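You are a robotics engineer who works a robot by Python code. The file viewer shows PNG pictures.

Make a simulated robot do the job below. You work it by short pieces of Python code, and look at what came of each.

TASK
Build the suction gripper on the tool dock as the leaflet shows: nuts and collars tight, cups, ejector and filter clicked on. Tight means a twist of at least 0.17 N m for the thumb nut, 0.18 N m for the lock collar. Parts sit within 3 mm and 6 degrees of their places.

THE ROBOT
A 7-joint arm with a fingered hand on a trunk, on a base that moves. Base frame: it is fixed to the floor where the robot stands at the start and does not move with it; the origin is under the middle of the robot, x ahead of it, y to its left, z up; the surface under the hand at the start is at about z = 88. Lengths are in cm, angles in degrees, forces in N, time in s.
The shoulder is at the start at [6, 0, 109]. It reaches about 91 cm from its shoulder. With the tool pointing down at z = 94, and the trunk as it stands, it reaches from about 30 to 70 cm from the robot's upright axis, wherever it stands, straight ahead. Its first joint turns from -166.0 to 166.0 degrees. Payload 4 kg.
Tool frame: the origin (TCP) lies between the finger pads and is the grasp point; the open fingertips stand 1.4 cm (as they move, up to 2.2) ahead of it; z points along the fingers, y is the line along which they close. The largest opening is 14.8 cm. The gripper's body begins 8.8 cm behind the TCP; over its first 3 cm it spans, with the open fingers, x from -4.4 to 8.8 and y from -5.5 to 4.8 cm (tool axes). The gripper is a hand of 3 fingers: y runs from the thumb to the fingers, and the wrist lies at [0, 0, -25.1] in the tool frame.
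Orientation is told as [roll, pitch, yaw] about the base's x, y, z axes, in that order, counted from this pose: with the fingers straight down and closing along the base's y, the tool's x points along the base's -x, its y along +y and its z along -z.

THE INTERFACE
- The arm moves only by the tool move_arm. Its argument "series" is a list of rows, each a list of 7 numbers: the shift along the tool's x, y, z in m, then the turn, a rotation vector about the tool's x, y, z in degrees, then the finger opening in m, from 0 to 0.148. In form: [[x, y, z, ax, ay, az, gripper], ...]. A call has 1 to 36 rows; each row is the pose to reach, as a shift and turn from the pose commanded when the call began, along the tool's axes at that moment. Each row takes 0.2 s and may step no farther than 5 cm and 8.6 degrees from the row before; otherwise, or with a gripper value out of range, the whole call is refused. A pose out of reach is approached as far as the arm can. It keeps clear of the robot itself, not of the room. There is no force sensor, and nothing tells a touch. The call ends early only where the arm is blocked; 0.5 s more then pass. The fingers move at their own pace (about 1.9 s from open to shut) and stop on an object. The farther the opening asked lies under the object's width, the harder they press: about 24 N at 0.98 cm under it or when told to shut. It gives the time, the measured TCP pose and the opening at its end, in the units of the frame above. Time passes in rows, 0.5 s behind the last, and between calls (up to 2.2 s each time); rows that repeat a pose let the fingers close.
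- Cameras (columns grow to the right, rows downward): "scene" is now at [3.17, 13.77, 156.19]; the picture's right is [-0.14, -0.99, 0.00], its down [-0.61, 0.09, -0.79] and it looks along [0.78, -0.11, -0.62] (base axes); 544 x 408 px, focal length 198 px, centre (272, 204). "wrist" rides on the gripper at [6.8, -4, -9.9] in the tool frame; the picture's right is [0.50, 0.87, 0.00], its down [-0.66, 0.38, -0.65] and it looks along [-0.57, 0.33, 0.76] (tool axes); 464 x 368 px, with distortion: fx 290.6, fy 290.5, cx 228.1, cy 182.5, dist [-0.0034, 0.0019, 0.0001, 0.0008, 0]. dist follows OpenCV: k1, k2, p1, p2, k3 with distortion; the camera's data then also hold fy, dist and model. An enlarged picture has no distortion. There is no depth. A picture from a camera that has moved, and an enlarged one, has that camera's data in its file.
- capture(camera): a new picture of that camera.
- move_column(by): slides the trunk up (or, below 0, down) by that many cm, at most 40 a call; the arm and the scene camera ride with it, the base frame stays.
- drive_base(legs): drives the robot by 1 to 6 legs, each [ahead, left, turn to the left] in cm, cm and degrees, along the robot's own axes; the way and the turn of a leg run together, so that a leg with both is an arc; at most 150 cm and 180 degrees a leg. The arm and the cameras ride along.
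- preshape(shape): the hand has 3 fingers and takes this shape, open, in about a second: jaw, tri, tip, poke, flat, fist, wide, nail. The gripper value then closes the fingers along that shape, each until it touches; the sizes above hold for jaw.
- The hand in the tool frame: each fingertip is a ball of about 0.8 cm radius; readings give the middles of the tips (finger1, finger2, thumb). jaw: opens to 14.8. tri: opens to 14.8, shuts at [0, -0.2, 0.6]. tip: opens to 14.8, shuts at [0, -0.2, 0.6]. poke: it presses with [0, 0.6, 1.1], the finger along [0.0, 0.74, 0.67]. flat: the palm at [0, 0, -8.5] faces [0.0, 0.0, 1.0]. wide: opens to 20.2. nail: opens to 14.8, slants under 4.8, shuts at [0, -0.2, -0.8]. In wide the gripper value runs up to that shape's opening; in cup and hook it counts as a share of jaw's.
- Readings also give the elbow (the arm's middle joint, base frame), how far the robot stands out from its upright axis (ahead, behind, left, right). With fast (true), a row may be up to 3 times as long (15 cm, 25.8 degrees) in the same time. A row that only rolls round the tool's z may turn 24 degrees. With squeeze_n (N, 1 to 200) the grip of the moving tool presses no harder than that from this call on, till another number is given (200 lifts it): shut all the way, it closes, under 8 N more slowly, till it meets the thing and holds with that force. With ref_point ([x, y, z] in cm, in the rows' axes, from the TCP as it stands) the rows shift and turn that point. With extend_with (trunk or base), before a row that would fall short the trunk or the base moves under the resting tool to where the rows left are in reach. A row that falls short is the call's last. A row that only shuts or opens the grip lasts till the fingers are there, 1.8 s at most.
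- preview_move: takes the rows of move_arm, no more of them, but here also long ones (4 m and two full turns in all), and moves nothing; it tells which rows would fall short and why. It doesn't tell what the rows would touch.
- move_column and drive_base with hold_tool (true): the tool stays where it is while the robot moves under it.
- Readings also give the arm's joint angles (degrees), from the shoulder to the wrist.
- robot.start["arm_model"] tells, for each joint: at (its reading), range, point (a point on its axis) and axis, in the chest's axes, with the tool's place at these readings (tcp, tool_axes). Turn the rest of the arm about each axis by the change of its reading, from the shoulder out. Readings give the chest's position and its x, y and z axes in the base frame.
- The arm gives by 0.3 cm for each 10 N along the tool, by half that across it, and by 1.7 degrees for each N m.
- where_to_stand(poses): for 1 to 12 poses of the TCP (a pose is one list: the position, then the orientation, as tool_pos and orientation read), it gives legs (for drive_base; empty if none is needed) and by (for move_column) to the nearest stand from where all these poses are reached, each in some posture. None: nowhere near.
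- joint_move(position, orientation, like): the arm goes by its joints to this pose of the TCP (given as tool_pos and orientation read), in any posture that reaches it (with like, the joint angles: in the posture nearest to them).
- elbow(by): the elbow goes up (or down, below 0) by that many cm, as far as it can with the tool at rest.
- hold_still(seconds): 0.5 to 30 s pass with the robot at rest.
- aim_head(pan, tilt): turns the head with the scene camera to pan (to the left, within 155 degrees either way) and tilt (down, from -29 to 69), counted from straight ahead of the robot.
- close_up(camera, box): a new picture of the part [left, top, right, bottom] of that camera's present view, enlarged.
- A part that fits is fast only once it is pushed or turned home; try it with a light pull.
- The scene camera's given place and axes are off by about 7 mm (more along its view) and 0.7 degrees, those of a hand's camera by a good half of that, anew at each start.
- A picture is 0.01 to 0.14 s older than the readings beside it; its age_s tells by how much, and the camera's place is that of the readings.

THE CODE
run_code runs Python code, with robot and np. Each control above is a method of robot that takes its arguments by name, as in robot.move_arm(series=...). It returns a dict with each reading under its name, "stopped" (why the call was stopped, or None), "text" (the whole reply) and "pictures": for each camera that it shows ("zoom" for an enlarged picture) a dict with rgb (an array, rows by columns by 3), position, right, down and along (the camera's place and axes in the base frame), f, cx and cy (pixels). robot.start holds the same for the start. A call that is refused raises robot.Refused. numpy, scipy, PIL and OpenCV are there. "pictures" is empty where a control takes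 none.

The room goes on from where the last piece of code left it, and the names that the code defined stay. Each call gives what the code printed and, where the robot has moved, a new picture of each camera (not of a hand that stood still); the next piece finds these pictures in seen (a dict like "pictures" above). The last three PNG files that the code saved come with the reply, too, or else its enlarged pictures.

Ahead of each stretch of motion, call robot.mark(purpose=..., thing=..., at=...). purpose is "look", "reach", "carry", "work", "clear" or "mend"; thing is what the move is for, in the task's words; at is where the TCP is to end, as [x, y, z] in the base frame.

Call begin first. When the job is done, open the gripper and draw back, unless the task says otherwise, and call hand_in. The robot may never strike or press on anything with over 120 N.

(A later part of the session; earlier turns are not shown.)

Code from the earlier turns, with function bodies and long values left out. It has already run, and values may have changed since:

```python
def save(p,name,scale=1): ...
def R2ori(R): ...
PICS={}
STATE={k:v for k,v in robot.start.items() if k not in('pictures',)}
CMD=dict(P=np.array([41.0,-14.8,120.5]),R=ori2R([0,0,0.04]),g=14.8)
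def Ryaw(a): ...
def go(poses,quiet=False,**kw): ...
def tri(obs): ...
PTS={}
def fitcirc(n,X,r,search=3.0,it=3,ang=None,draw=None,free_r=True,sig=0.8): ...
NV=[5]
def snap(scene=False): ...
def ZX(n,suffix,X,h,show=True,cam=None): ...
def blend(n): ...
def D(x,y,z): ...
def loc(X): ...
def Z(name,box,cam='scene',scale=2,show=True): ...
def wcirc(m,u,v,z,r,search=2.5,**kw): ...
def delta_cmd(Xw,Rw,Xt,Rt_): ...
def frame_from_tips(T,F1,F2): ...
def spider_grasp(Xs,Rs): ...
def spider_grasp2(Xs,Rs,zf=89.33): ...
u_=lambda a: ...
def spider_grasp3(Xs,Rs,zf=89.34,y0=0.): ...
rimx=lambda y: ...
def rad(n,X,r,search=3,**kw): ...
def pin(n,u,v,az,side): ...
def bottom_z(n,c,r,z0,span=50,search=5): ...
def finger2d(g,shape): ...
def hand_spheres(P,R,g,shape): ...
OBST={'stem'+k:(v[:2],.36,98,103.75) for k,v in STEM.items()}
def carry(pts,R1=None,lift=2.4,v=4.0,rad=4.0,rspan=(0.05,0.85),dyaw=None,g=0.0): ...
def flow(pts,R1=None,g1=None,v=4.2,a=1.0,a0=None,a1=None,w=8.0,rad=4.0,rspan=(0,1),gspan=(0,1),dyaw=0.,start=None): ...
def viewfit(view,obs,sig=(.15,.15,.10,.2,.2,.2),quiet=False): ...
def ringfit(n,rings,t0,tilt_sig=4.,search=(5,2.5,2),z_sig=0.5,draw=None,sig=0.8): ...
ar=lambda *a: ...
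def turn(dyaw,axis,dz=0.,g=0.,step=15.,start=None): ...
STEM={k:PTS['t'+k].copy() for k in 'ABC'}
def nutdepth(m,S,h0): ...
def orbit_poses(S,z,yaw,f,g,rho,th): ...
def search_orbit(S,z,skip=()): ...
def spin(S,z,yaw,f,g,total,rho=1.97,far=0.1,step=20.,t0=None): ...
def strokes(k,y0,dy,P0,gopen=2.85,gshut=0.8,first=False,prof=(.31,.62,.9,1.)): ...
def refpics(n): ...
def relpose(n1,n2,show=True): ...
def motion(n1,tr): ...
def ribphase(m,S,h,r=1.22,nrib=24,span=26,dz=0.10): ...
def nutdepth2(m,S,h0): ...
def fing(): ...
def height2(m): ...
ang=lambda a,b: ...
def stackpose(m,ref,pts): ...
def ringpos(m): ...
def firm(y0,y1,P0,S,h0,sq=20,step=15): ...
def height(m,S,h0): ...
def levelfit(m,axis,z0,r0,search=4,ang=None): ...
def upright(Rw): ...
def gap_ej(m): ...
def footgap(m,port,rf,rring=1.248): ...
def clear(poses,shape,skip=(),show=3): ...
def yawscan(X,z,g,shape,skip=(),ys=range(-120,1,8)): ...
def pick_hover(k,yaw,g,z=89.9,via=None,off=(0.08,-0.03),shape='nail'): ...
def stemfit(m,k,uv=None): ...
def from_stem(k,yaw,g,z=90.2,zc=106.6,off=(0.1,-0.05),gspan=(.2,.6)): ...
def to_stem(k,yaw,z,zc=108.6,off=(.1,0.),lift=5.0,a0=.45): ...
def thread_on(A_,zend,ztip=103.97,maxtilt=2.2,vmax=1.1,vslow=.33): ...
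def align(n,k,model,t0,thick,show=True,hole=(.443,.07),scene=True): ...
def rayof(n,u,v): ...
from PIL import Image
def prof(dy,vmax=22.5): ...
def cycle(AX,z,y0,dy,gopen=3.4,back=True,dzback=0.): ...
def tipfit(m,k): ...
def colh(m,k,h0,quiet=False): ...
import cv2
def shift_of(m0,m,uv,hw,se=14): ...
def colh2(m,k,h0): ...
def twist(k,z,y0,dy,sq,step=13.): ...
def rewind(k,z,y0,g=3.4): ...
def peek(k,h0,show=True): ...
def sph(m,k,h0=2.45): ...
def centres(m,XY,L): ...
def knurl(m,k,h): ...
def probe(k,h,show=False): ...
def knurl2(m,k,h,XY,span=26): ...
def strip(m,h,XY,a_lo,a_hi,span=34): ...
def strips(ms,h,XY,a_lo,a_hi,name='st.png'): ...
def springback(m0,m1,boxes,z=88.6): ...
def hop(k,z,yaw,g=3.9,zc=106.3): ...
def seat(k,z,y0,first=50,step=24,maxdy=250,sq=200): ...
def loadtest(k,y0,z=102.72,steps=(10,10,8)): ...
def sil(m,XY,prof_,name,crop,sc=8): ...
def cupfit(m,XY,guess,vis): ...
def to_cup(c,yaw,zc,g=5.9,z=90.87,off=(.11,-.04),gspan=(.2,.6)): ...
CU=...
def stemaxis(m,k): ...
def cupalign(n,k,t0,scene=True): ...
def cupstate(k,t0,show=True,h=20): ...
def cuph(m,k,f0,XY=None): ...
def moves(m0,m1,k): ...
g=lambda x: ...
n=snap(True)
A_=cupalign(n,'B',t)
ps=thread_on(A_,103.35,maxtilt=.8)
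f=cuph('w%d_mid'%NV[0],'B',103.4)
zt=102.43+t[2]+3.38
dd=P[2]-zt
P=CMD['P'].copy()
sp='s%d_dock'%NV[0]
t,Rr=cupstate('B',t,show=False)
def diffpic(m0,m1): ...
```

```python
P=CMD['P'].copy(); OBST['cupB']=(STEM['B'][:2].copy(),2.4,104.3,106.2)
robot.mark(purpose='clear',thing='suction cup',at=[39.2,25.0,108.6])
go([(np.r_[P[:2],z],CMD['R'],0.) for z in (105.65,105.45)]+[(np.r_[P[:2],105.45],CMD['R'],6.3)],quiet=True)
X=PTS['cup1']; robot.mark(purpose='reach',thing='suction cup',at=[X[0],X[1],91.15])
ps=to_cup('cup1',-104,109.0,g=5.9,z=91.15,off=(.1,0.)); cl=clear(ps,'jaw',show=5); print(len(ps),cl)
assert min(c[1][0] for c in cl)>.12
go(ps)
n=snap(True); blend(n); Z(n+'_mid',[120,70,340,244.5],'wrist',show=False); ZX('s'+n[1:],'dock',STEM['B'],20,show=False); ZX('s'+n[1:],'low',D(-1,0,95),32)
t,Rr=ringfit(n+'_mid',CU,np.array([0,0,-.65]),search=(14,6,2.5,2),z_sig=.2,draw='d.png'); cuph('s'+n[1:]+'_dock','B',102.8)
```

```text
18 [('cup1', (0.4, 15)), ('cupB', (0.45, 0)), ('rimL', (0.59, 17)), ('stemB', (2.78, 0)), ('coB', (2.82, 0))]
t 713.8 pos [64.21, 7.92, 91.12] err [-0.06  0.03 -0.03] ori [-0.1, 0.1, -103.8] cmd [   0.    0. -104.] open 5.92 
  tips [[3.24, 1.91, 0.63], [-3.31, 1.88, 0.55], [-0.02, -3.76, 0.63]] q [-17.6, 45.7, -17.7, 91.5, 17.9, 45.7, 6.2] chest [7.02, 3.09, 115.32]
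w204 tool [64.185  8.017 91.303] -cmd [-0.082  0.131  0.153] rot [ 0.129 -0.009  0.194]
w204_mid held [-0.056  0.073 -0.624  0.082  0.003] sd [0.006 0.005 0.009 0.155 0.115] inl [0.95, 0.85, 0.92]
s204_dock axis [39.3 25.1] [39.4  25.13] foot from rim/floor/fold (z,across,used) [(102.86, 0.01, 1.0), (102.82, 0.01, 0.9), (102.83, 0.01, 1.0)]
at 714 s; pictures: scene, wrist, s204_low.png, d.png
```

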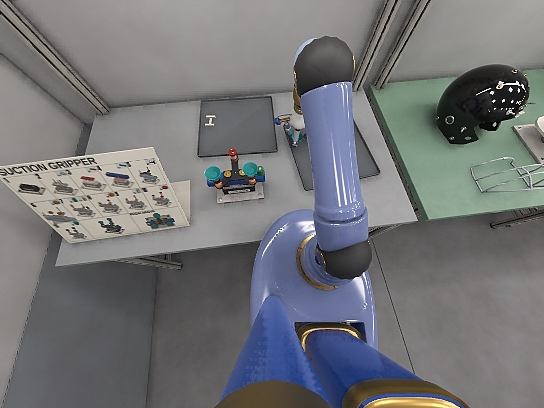

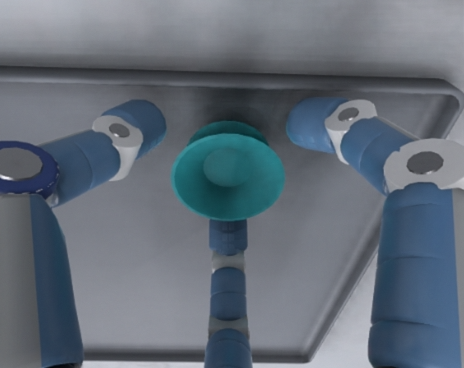

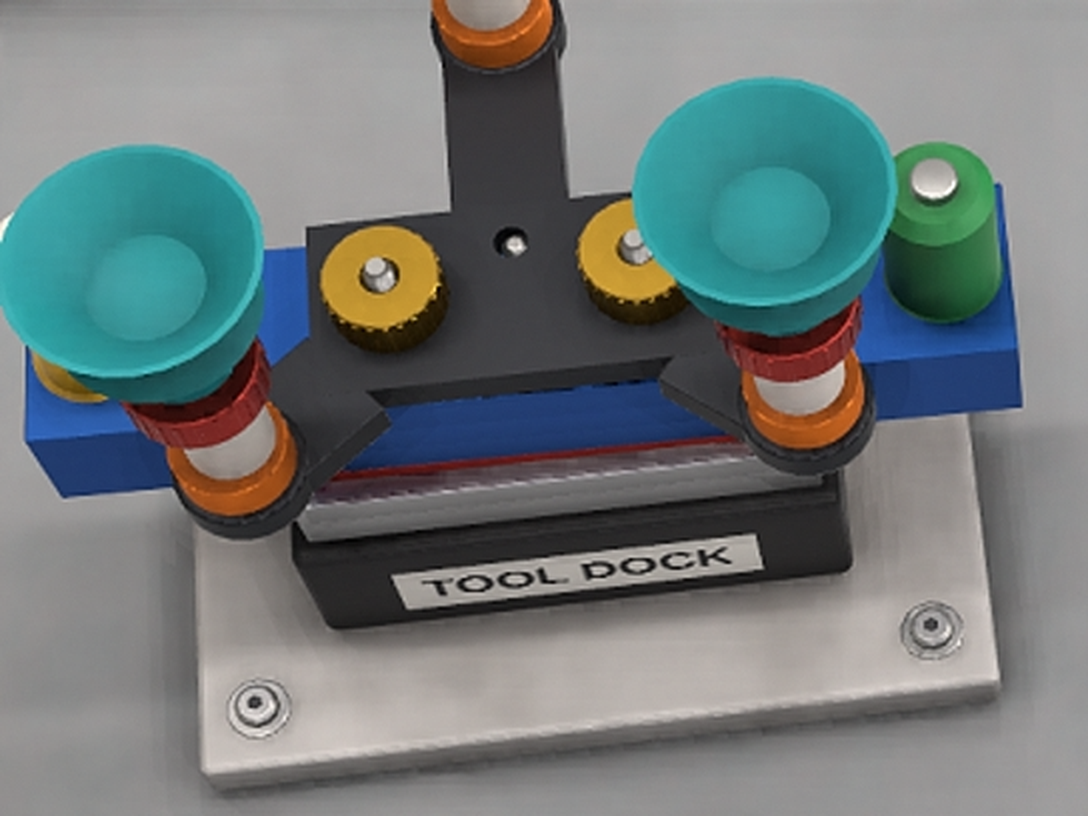

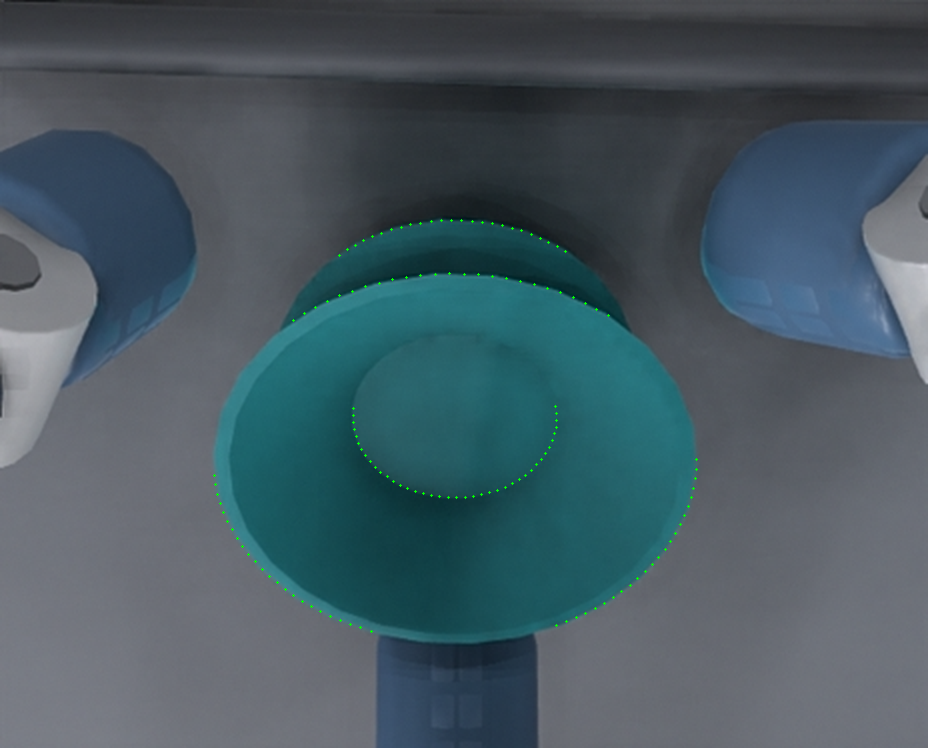

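```python
N=stackpose('s204_low',{'scNL':(255,703),'scNR':(931,624)},{'sL':(375,266),'sR':(632,240),'MNL':(26,441),'MNR':(1017,345),'sP':(515,245)})
for k in ('sL','sR','MNL','MNR','sP','scNL','scNR','scFL','scFR','dkS','dkB','RG','RY'): print(k,loc(PTS[k]).round(2),end='; ')
save(PICS['s110_low'],'old.png',2)
```

```text
{'sL': [-0.07, 2.53], 'sR': [-0.16, -2.63], 'MNL': [-1.92, 10.17], 'MNR': [-2.29, -10.12], 'sP': [0.99, -0.08]}
adapter -0.9  manifold -1.04  
sL [ 0.01  2.61 99.84]; sR [ 0.   -2.59 99.88]; MNL [-2.04 10.1  97.66]; MNR [ -2.1  -10.17  97.66]; sP [ 1.11 -0.   98.33]; scNL [-4.62  7.56 89.6 ]; scNR [-4.64 -7.63 89.59]; scFL [ 4.58  7.56 89.6 ]; scFR [ 4.56 -7.63 89.6 ]; dkS [-0.05  4.26 94.17]; dkB [-0.07 -4.34 94.17]; RG [-0.08 -8.84 97.66]; RY [-0.04  8.74 97.66];
at 714 s; pictures: old.png
```

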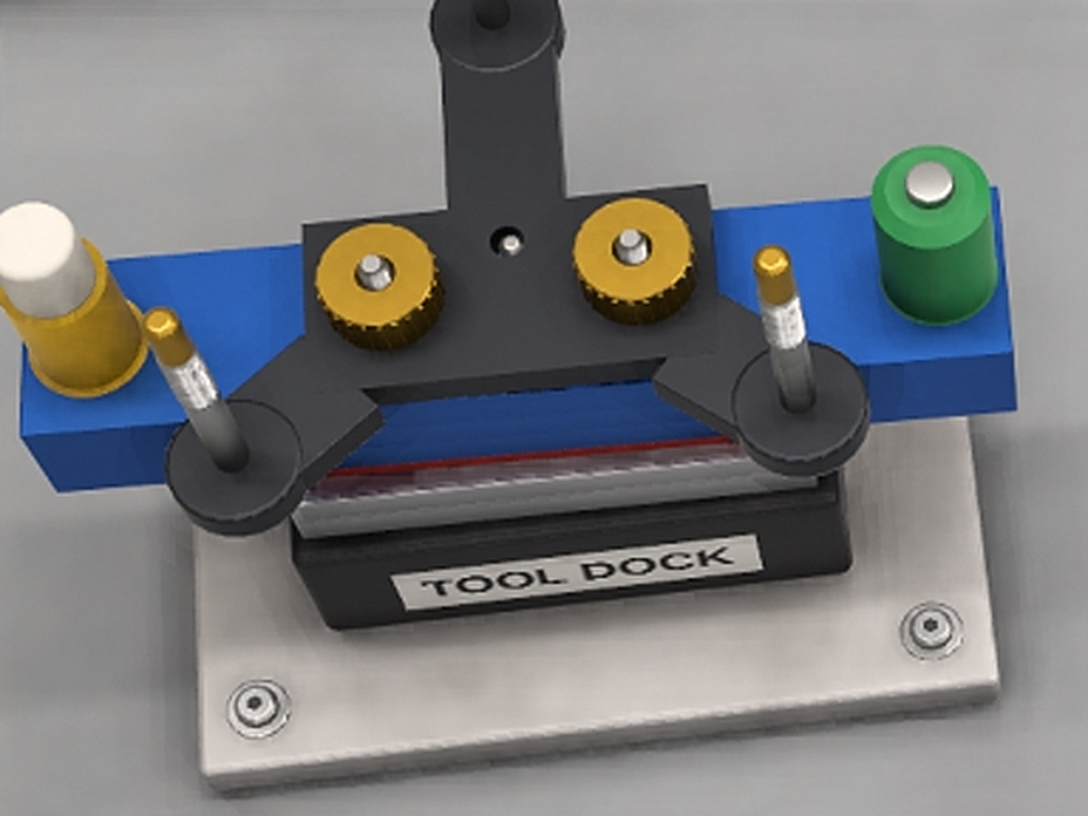

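```python
go([(CMD['P'].copy(),CMD['R'],0.)],squeeze_n=10); 
n=snap(); blend(n); Z(n+'_mid',[120,70,340,244.5],'wrist',show=False); t,Rr=ringfit(n+'_mid',CU,t,search=(14,6,2.5,2),z_sig=.3)
assert STATE['opening']>2.5 and np.linalg.norm(t[:2])<.45
OBST.pop('cup1')
robot.mark(purpose='carry',thing='suction cup',at=[48.5,32.0,105.5])
ps=to_stem('A',-50,109.9,off=(.0,-.15),lift=9,zc=110.9); print(len(ps),clear(ps[3:],'jaw'))
print([np.round(p[0],1).tolist() for p in ps[7:]])
go(ps)
n=snap(True); blend(n); Z(n+'_mid',[120,50,340,224.5],'wrist',show=False); ZX('s'+n[1:],'dock',STEM['A']+[0,0,2],22)
A_=cupalign(n,'A',t)
```

```text
t 715.3 pos [64.22, 7.93, 91.15] err [-0.05  0.04  0.  ] ori [-0.1, 0.2, -103.8] cmd [   0.    0. -104.] open 3.2 
  tips [[1.81, 1.08, 0.59], [-2.26, 1.32, 0.58], [0.06, -2.26, 0.58]] q [-17.6, 45.7, -17.7, 91.5, 17.9, 45.7, 6.2] chest [7.02, 3.1, 115.32]
w205 tool [64.193  8.021 91.333] -cmd [-0.075  0.134  0.183] rot [ 0.144 -0.043  0.205]
w205_mid held [-0.156  0.117 -0.615  1.565 -0.154] sd [0.006 0.005 0.009 0.138 0.122] inl [0.99, 0.83, 0.92]
17 [('rimL', (4.32, 0)), ('stemA', (4.49, 13)), ('coA', (5.89, 13))]
[[61.3, 12.4, 104.4], [59.5, 15.2, 106.9], [57.4, 18.2, 108.8], [55.3, 21.5, 110.0], [53.0, 24.9, 110.5], [51.1, 27.8, 110.7], [49.7, 29.9, 110.8], [48.8, 31.3, 110.9], [48.4, 31.9, 110.2], [48.4, 31.9, 109.9]]
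t 719.0 pos [48.37, 32.02, 109.88] err [-0.05  0.13 -0.02] ori [-0.4, 0.0, -50.1] cmd [  0.   0. -50.] open 3.04 
  tips [[1.77, 0.97, 0.49], [-2.07, 1.26, 0.5], [-0.02, -2.31, 0.6]] q [-43.7, 20.1, -5.5, 95.8, 2.1, 64.4, -2.3] chest [7.02, 3.09, 115.34]
w206 tool [ 48.356  31.986 109.915] -cmd [-0.059  0.099  0.015] rot [-0.152  0.251 -0.056]
w206_mid held [-0.158  0.143 -0.583  2.028 -0.661] sd [0.006 0.005 0.009 0.138 0.118] inl [0.97, 0.85, 0.64]
w206_mid tip [48.493 32.008] 0.77 collar [48.518 32.002] 0.82 bottom [48.487 32.017] 0.9
s206_dock tip [48.382 32.063] 0.69 collar [48.4   32.041] 0.85 bottom [48.366 32.02 ] 0.95
scene: stem-floor [0.009 0.153] r 1.12 used 0.35 wrist [-0.086  0.125]
foot [ 48.525  31.802 107.104] axis [-0.023 -0.034 -0.999] d [-0.031  0.206] tool-cmd [-0.03  0.06 -0.  ]
at 719 s; pictures: scene, wrist, s206_dock.png, d.png
```

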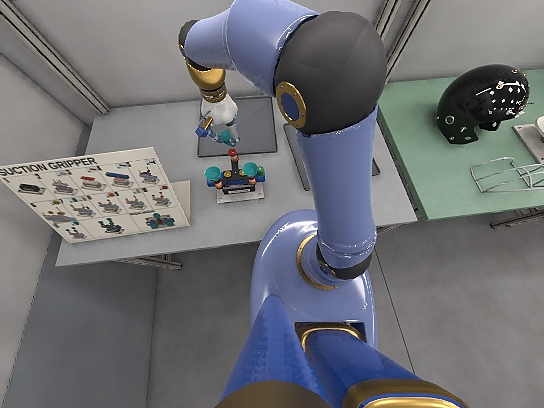

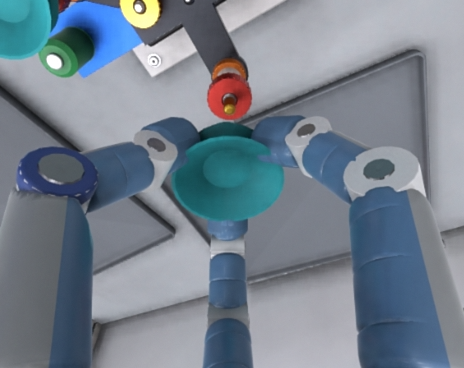

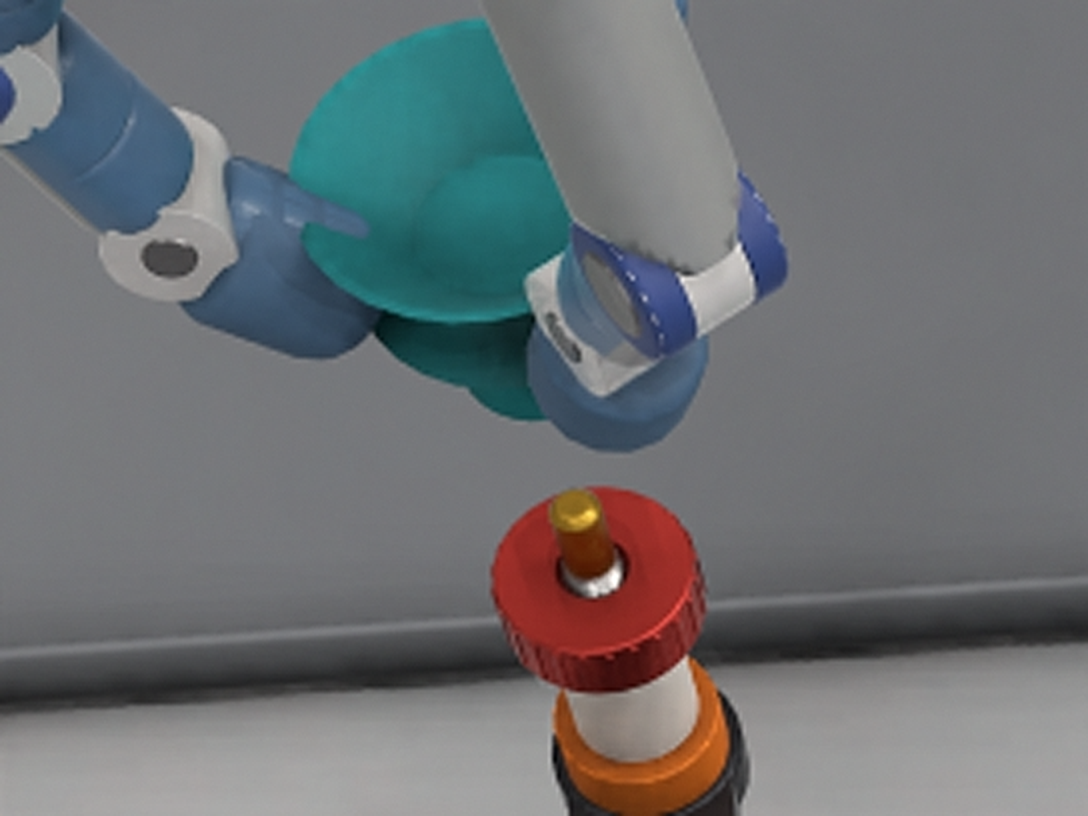

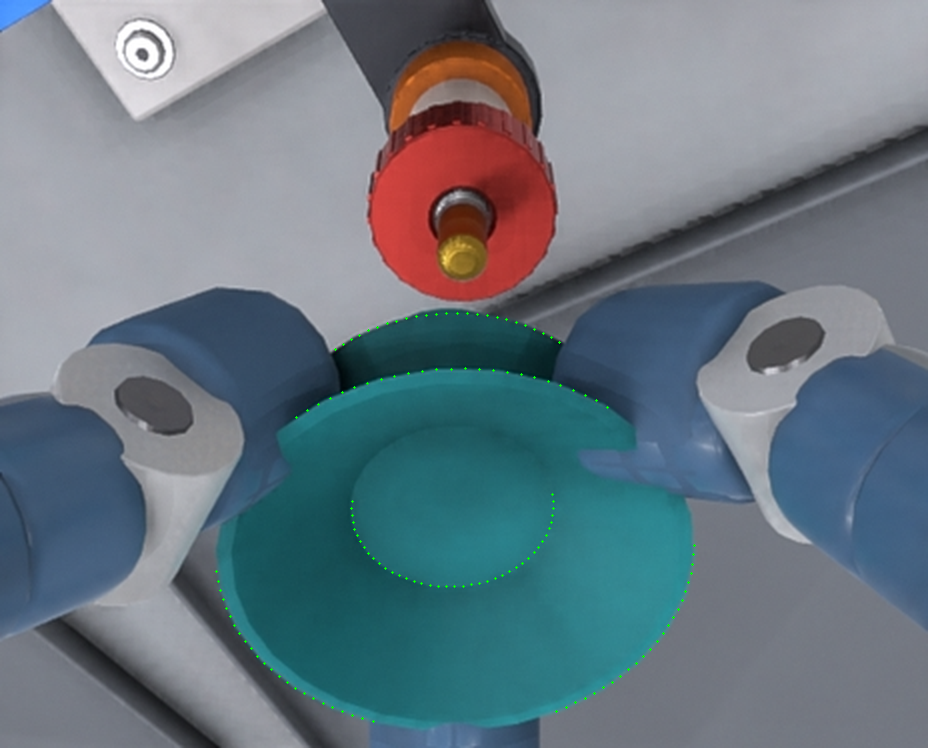

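```python
A_['tgt']=A_['tgt']+[.015,.0]
ps=thread_on(A_,103.35,maxtilt=.8); print(R2ori(ps[-1][1]),clear(ps,'jaw'))
go(ps)
t,Rr=cupstate('A',A_['t'],show=False); f=cuph('w%d_mid'%NV[0],'A',103.4); sp0='s%d_dock'%NV[0]
assert f<103.62 and STATE['tool_pos'][2]-CMD['P'][2]<.25
robot.mark(purpose='work',thing='suction cup',at=[48.3,32.0,105.3])
P=CMD['P'].copy(); zt=102.43+t[2]+3.38; dd=P[2]-zt; print('press',dd)
go([(P-[.04*d,0,dd*d],CMD['R'],0.) for d in (.27,.54,.76,.92,1.)],squeeze_n=12)
t,Rr=cupstate('A',t); cuph('w%d_mid'%NV[0],'A',102.85); cuph('s%d_dock'%NV[0],'A',102.85); moves(sp0,'s%d_dock'%NV[0],'A')
```

```text
[  2.259   0.644 -49.987] [('stemA', (0.77, 7)), ('coA', (2.1, 7)), ('spA', (3.19, 7))]
t 721.0 pos [48.3, 32.0, 106.19] err [-0.03  0.    0.05] ori [2.3, 0.8, -50.2] cmd [  2.26   0.64 -49.99] open 2.92 
  tips [[1.71, 0.91, 0.52], [-1.95, 1.12, 0.42], [0.0, -2.04, 0.56]] q [-43.0, 20.9, -5.0, 101.8, 3.2, 55.1, -3.2] chest [7.01, 3.1, 115.34]
w207_mid held [-0.149  0.167 -0.614  2.304 -0.686] sd [0.008 0.006 0.012 0.143 0.122] inl [0.96, 0.85, 0.44]
   foot [ 48.5   31.98 103.42] axis [-0.  0. -1.] err [-0.03  0.    0.05] open 2.92 foot by reading 103.42 by cmd 103.38
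w207_mid axis [48.44 31.96] [48.46 31.89] foot from rim/floor/fold (z,across,used) [(103.47, -0.08, 1.0), (103.45, -0.06, 0.6), (103.46, -0.09, 0.7)]
press 0.9480371536017884
t 722.3 pos [48.29, 31.96, 105.6] err [-0.   -0.04  0.4 ] ori [2.4, 0.8, -50.2] cmd [  2.26   0.64 -49.99] open 2.91 
  tips [[1.57, 0.89, 0.42], [-1.84, 1.04, 0.48], [-0.02, -1.91, 0.53]] q [-43.0, 21.3, -4.9, 102.4, 3.3, 54.1, -3.2] chest [6.98, 3.06, 115.34]
w208_mid held [-0.155  0.203 -0.677  2.844 -0.628] sd [0.006 0.005 0.009 0.143 0.114] inl [0.99, 0.83, 0.68]
   foot [ 48.48  31.99 102.71] axis [-0.008 -0.004 -1.   ] err [-0.   -0.04  0.4 ] open 2.91 foot by reading 102.90 by cmd 102.49
w208_mid axis [48.38 32.02] [48.47 32.01] foot from rim/floor/fold (z,across,used) [(102.86, -0.02, 1.0), (102.79, -0.0, 0.6), (102.83, -0.02, 0.7)]
s208_dock axis [48.4  32.03] [48.52 32.06] foot from rim/floor/fold (z,across,used) [(102.89, 0.01, 0.6), (102.84, 0.01, 0.4), (102.81, 0.04, 0.3)]
s207_dock s208_dock {'dock': '?', 'pad': ([1.7, -1.9], 0.98), 'collar': ([0.3, -2.0], 0.99), 'lip': ([4.1, 12.9], 0.99)}
at 722 s; pictures: scene, wrist, s208_dock.png, d.png
```

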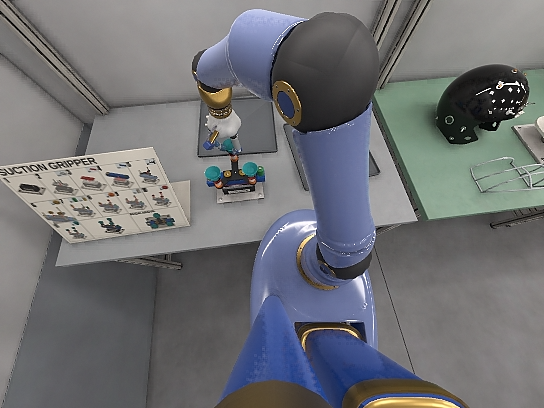

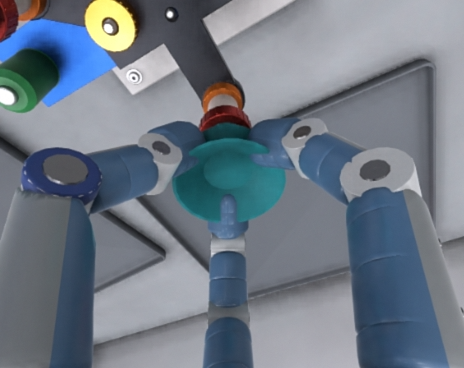

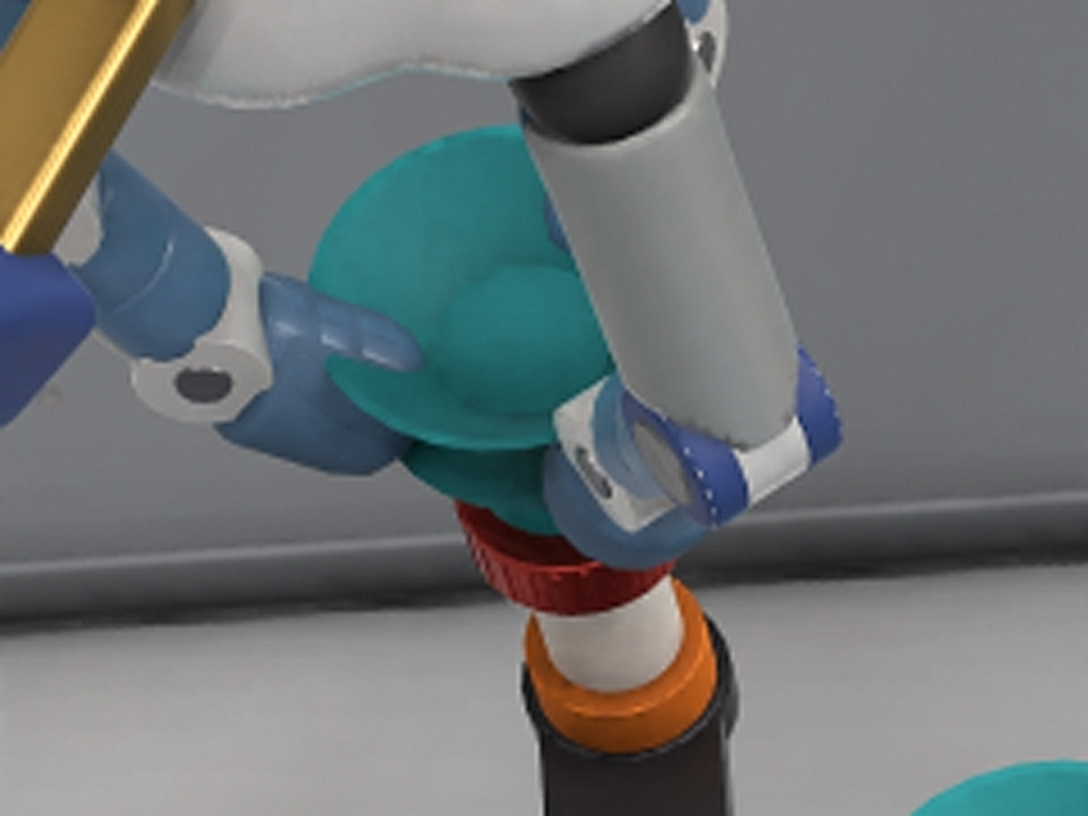

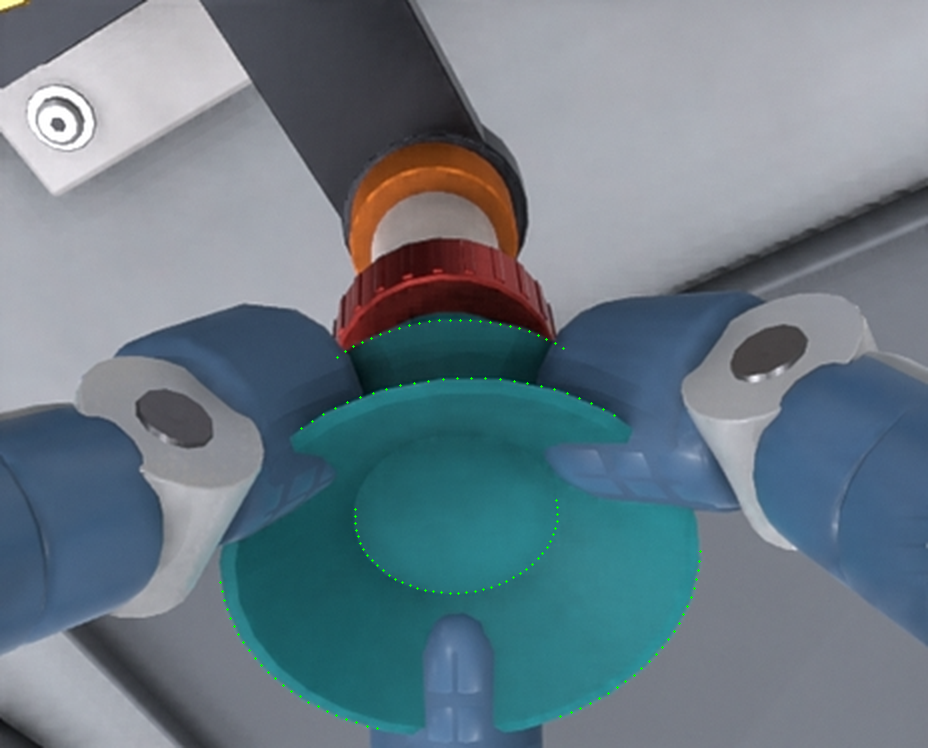

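```python
P=CMD['P'].copy(); sp='s%d_dock'%NV[0]
go([(np.r_[P[0]+.02,P[1]+.05*f,z],CMD['R'],0.) for z,f in ((105.52,.4),(105.76,.8),(105.93,1),(106.0,1))])
t,Rr=cupstate('A',t,show=False); cuph('w%d_mid'%NV[0],'A',102.9); cuph('s%d_dock'%NV[0],'A',102.9); moves(sp,'s%d_dock'%NV[0],'A')
ZX('s%d'%NV[0],'low',D(-1,0,95),32)
diffpic(sp,'s%d_dock'%NV[0])
```

```text
t 723.6 pos [48.18, 32.1, 105.76] err [-0.13  0.05 -0.24] ori [2.3, 0.7, -50.2] cmd [  2.26   0.64 -49.99] open 2.83 
  tips [[1.72, 0.86, 0.52], [-1.84, 1.04, 0.48], [0.06, -1.91, 0.5]] q [-43.0, 21.0, -4.8, 102.3, 3.2, 54.5, -3.1] chest [7.02, 3.12, 115.33]
w209_mid held [-0.113  0.137 -0.598  2.127 -0.98 ] sd [0.007 0.005 0.011 0.139 0.123] inl [1.0, 0.8, 0.6]
   foot [ 48.45  32.06 103.1 ] axis [ 0.006 -0.001 -1.   ] err [-0.13  0.05 -0.24] open 2.83 foot by reading 102.98 by cmd 103.22
w209_mid axis [48.54 32.03] [48.63 32.01] foot from rim/floor/fold (z,across,used) [(102.83, 0.01, 1.0), (102.95, 0.02, 0.5), (102.8, 0.0, 0.8)]
s209_dock axis [48.42 32.09] [48.53 32.11] foot from rim/floor/fold (z,across,used) [(102.79, 0.03, 0.6), (102.86, -0.03, 0.4), (102.86, -0.06, 0.5)]
s208_dock s209_dock {'dock': '?', 'pad': ([-2.5, -2.1], 0.98), 'collar': ([-2.9, -0.2], 0.99), 'lip': ([-0.8, -0.3], 0.94)}
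at 724 s; pictures: scene, wrist, s209_low.png, diff.png
```

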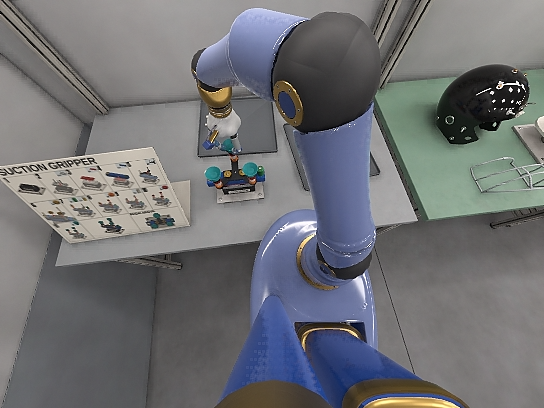

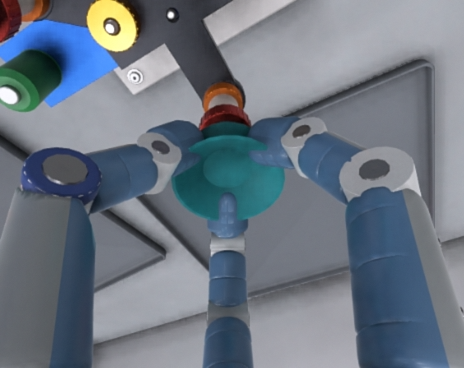

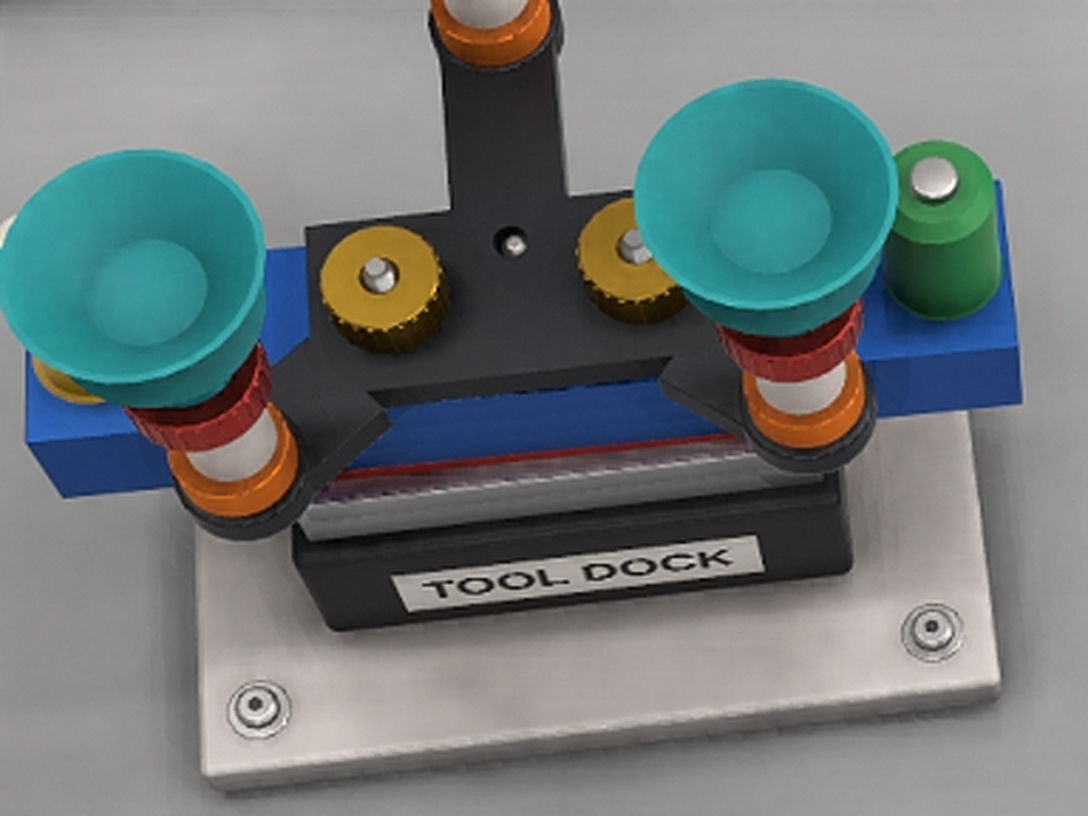

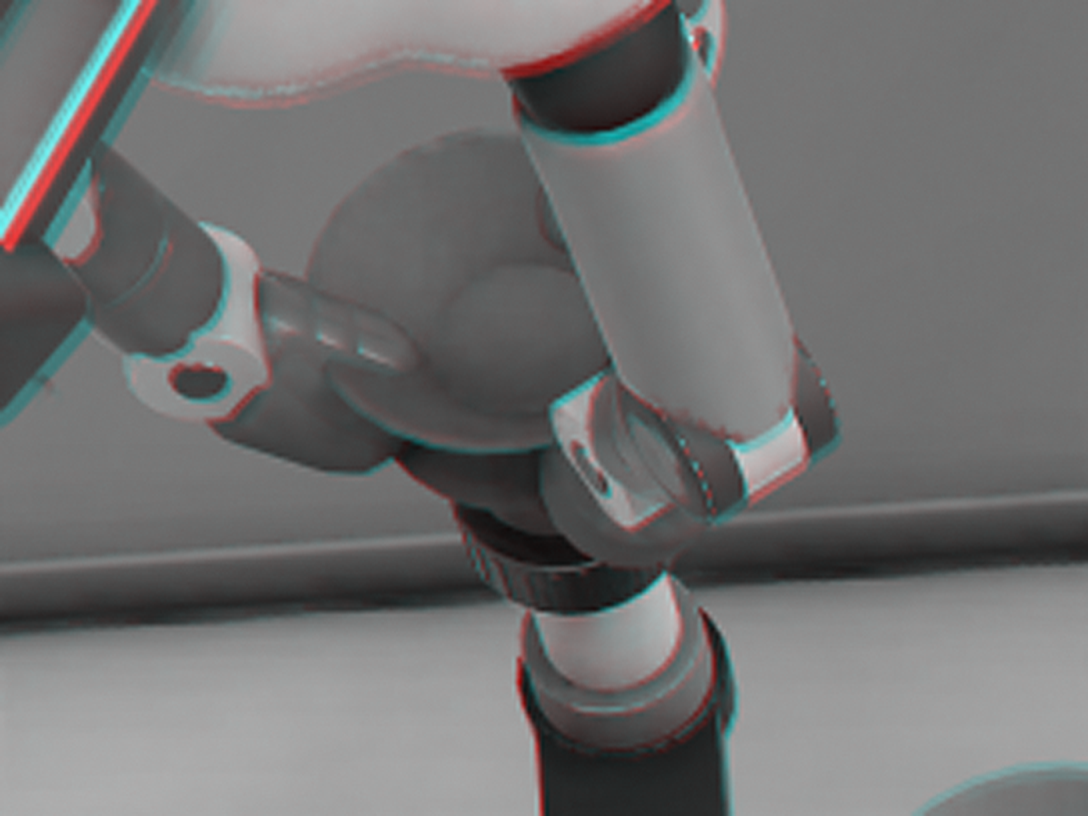

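```python
P=CMD['P'].copy(); OBST['cupA']=(STEM['A'][:2].copy(),2.4,104.3,106.2)
robot.mark(purpose='clear',thing='suction cup',at=[50.5,30.0,118.0])
go([(np.r_[P[:2],z],CMD['R'],0.) for z in (105.75,105.55)]+[(np.r_[P[:2],105.55],CMD['R'],6.5)],quiet=True)
ps=flow([np.r_[P[:2]+[.1,0],111.5],[50.5,30.0,118.0]],R1=Ryaw(-45),g1=9.,rad=2.5,a0=.6,a1=.7,rspan=(.3,1),gspan=(.3,.9)); cl=clear(ps,'jaw'); print(cl)
go(ps)
n=snap(True); blend(n); s='s'+n[1:]; ZX(s,'low',D(-1,0,95),32,show=False); ZX(s,'all',D(1,0,99),42); ZX(n,'top',D(0,0,100),120)
for k in 'ABC': cuph(ZX(s,'c'+k,STEM[k],20,show=False),k,102.83)
save(PICS[s+'_low'],'low.png',2)
```

```text
[('cupA', (0.71, 0)), ('coA', (2.82, 0)), ('stemA', (2.96, 0))]
t 727.6 pos [50.51, 29.95, 118.01] err [ 0.01 -0.05  0.01] ori [0.0, 0.0, -45.2] cmd [  0.   0. -45.] open 8.89 
  tips [[4.57, 2.63, 0.64], [-4.63, 2.67, 0.63], [-0.01, -5.28, 0.62]] q [-39.5, 17.7, -4.7, 84.6, 1.3, 77.7, -10.1] chest [7.02, 3.1, 115.34]
w210 tool [ 50.531  30.132 118.018] -cmd [0.031 0.132 0.018] rot [-0.026 -0.127 -0.299]
s210_cA axis [48.45 32.07] [48.57 32.11] foot from rim/floor/fold (z,across,used) [(102.86, -0.0, 1.0), (102.83, -0.01, 0.8), (102.84, -0.01, 0.9)]
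s210_cB axis [39.41 25.12] [39.5  25.15] foot from rim/floor/fold (z,across,used) [(102.86, 0.0, 1.0), (102.83, 0.01, 0.8), (102.82, 0.01, 1.0)]
s210_cC axis [37.89 36.4 ] [37.97 36.47] foot from rim/floor/fold (z,across,used) [(102.86, -0.0, 1.0), (102.82, 0.01, 0.8), (102.82, -0.0, 0.8)]
at 728 s; pictures: scene, wrist, s210_all.png, w210_top.png, low.png
```

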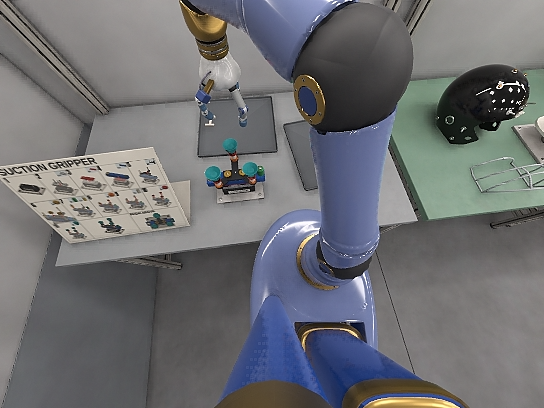

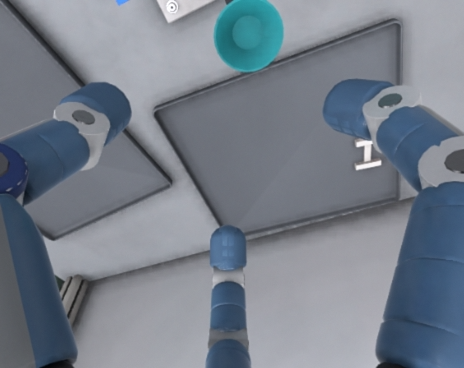

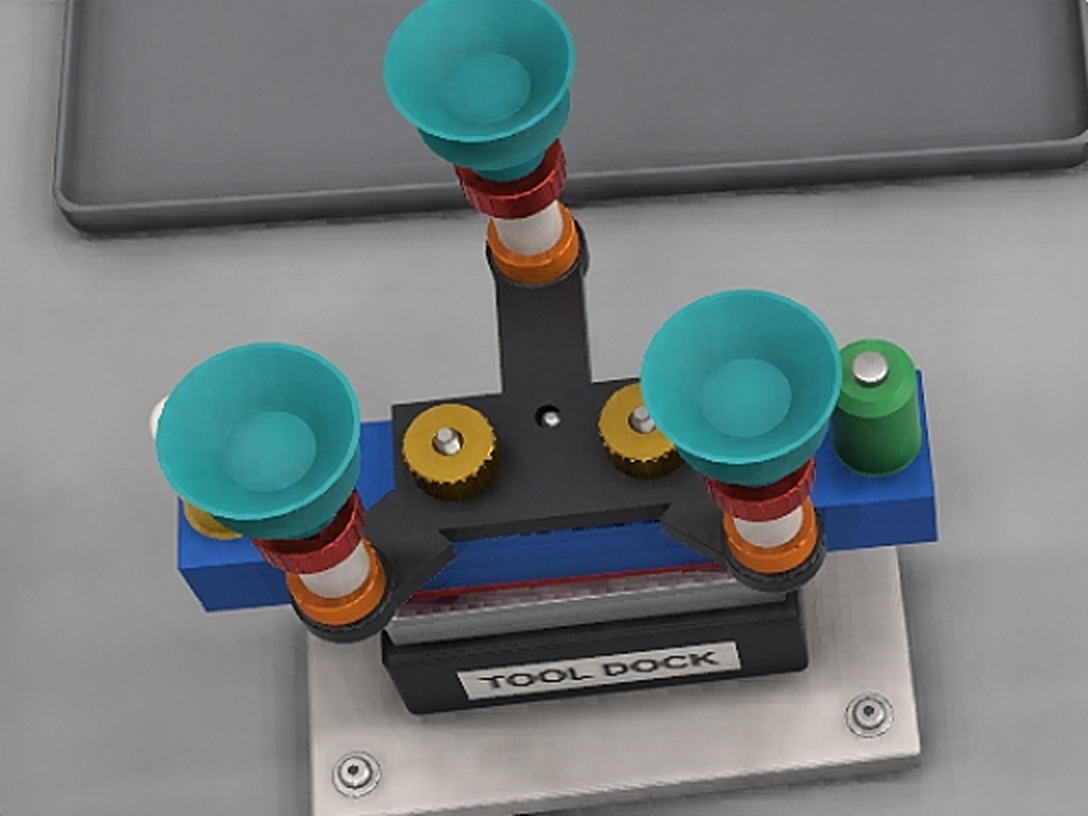

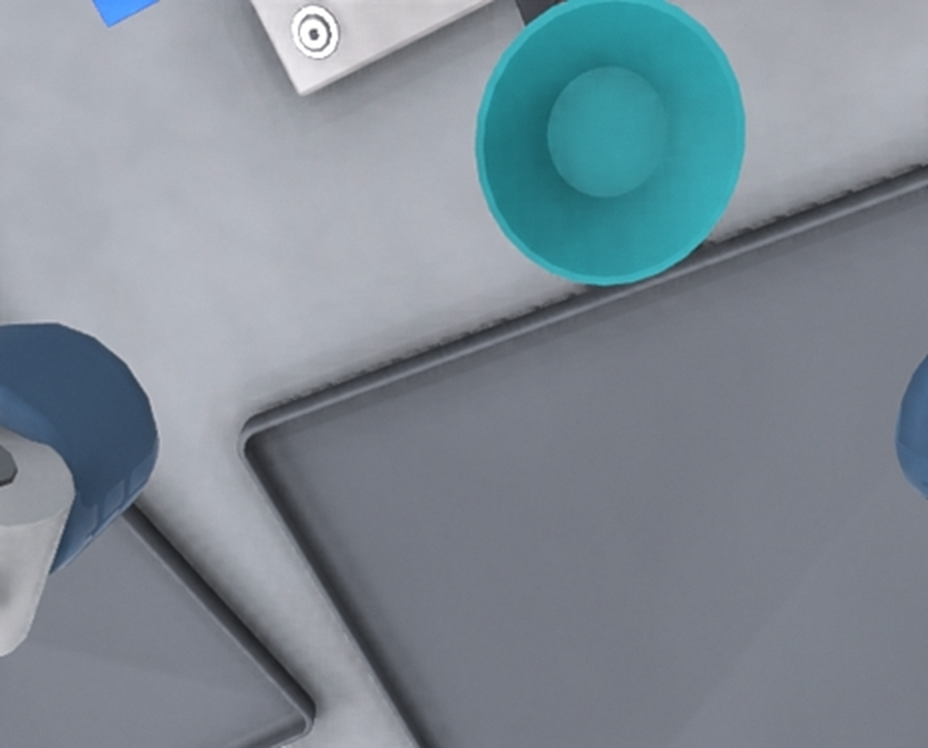

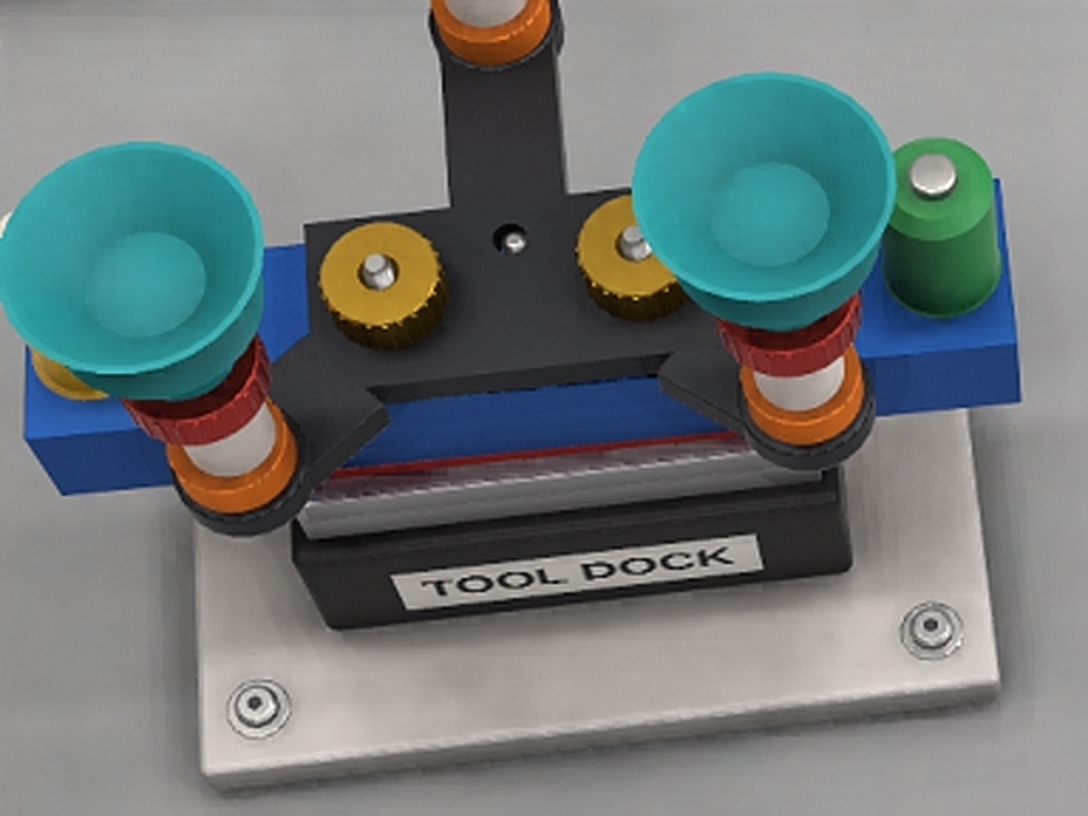

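```python
N=stackpose('s210_low',{'scNL':(255,703),'scNR':(931,624)},{'sL':(374,263),'sR':(631,237),'MNL':(26,439),'MNR':(1016,340),'sP':(514,242)})
print('manifold ends, spider vs. picture before the last cup:',[shift_of('s204_low','s210_low',uv,(10,8),se=8)[0].round(1).tolist() for uv in [(22,220),(504,172),(157,117)]])
# before / after the rocking mishap: tops of filter, ejector and studs on their own planes, dock frame
def tops(m):
    o={}
    for nm,X,r in [('filter',np.r_[OBST['filter'][0],101.65],.8),('ejector',np.r_[OBST['ejector'][0],101.17],.45),('nutL',np.r_[OBST['nutL'][0],99.43],1.2),('nutR',np.r_[OBST['nutR'][0],99.43],1.2)]:
        c,rr,rms,sh=fitcirc(m,X,r,6); o[nm]=(loc(c)[:2].round(2).tolist(),round(sh,1))
    print(m,o)
for m in ('s110_low','s192_low','s210_low'): tops(m)
Z('s210_leaf',[60,185,200,250],scale=2)
Z('s210_tray',[180,85,390,200],scale=2)
```

```text
{'sL': [-0.0, 2.55], 'sR': [-0.08, -2.62], 'MNL': [-1.87, 10.17], 'MNR': [-2.17, -10.11], 'sP': [1.06, -0.06]}
adapter -0.89  manifold -0.83  
manifold ends, spider vs. picture before the last cup: [[-0.2, -0.9], [-0.5, -2.6], [-0.8, -1.4]]
s110_low {'filter': ([0.24, 8.88], 0.7), 'ejector': ([-0.35, -8.71], 1.0), 'nutL': ([0.01, 2.62], 0.9), 'nutR': ([-0.06, -2.59], 0.9)}
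s192_low {'filter': ([0.25, 8.8], 1.0), 'ejector': ([-0.36, -8.78], 1.0), 'nutL': ([0.01, 2.54], 0.9), 'nutR': ([-0.06, -2.67], 0.9)}
s210_low {'filter': ([0.34, 8.59], 0.2), 'ejector': ([-0.2, -8.8], 1.0), 'nutL': ([-0.01, 2.53], 0.9), 'nutR': ([0.0, -2.68], 0.5)}
at 728 s; pictures: s210_leaf.png, s210_tray.png
```

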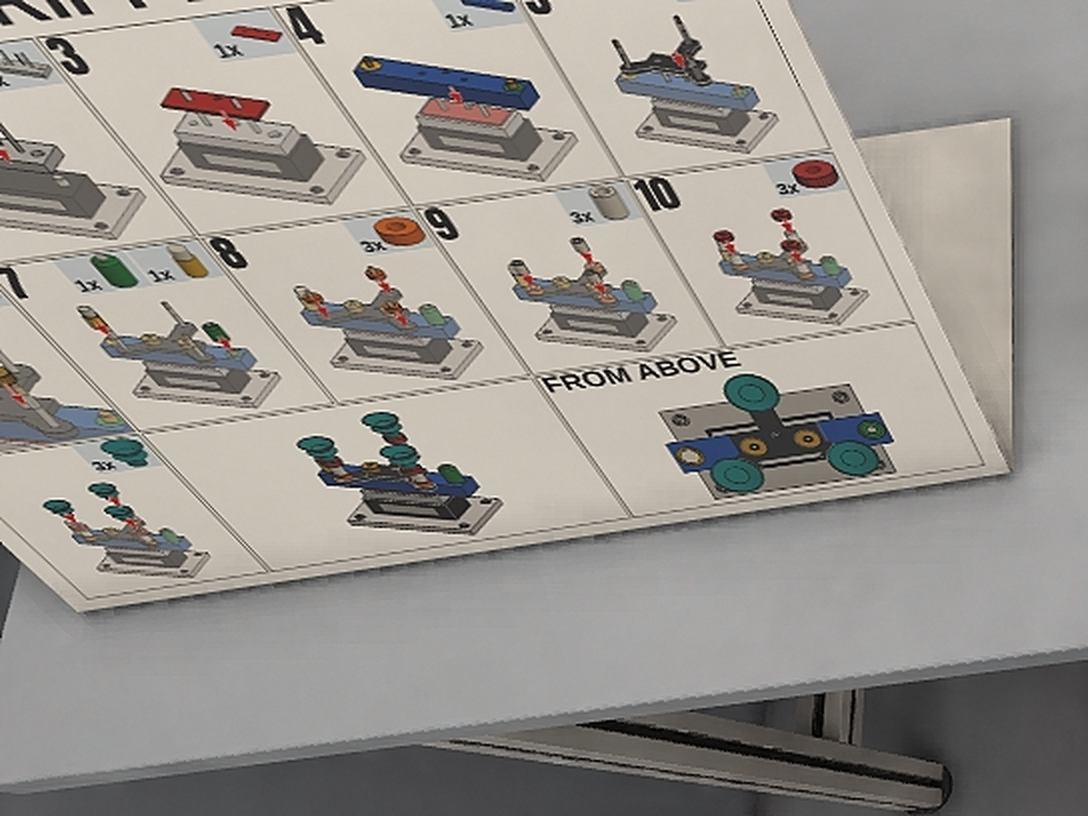

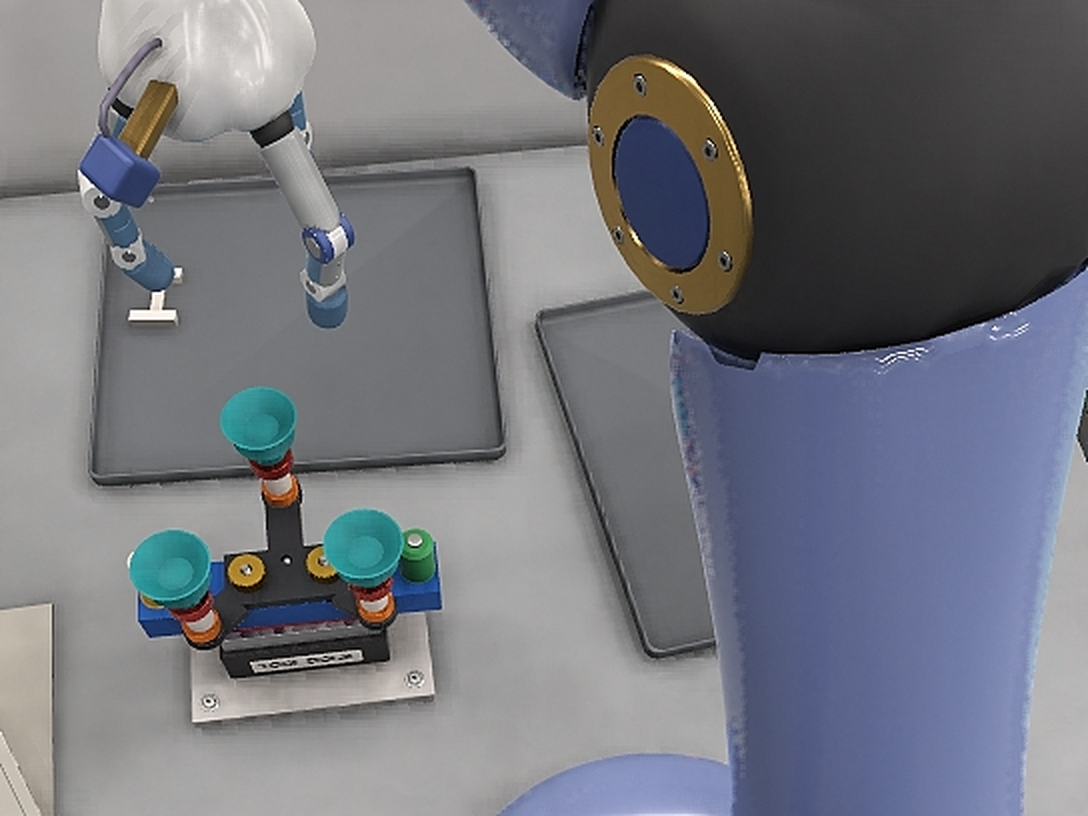

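Request:
hand_in()

```text
Handed in.
```

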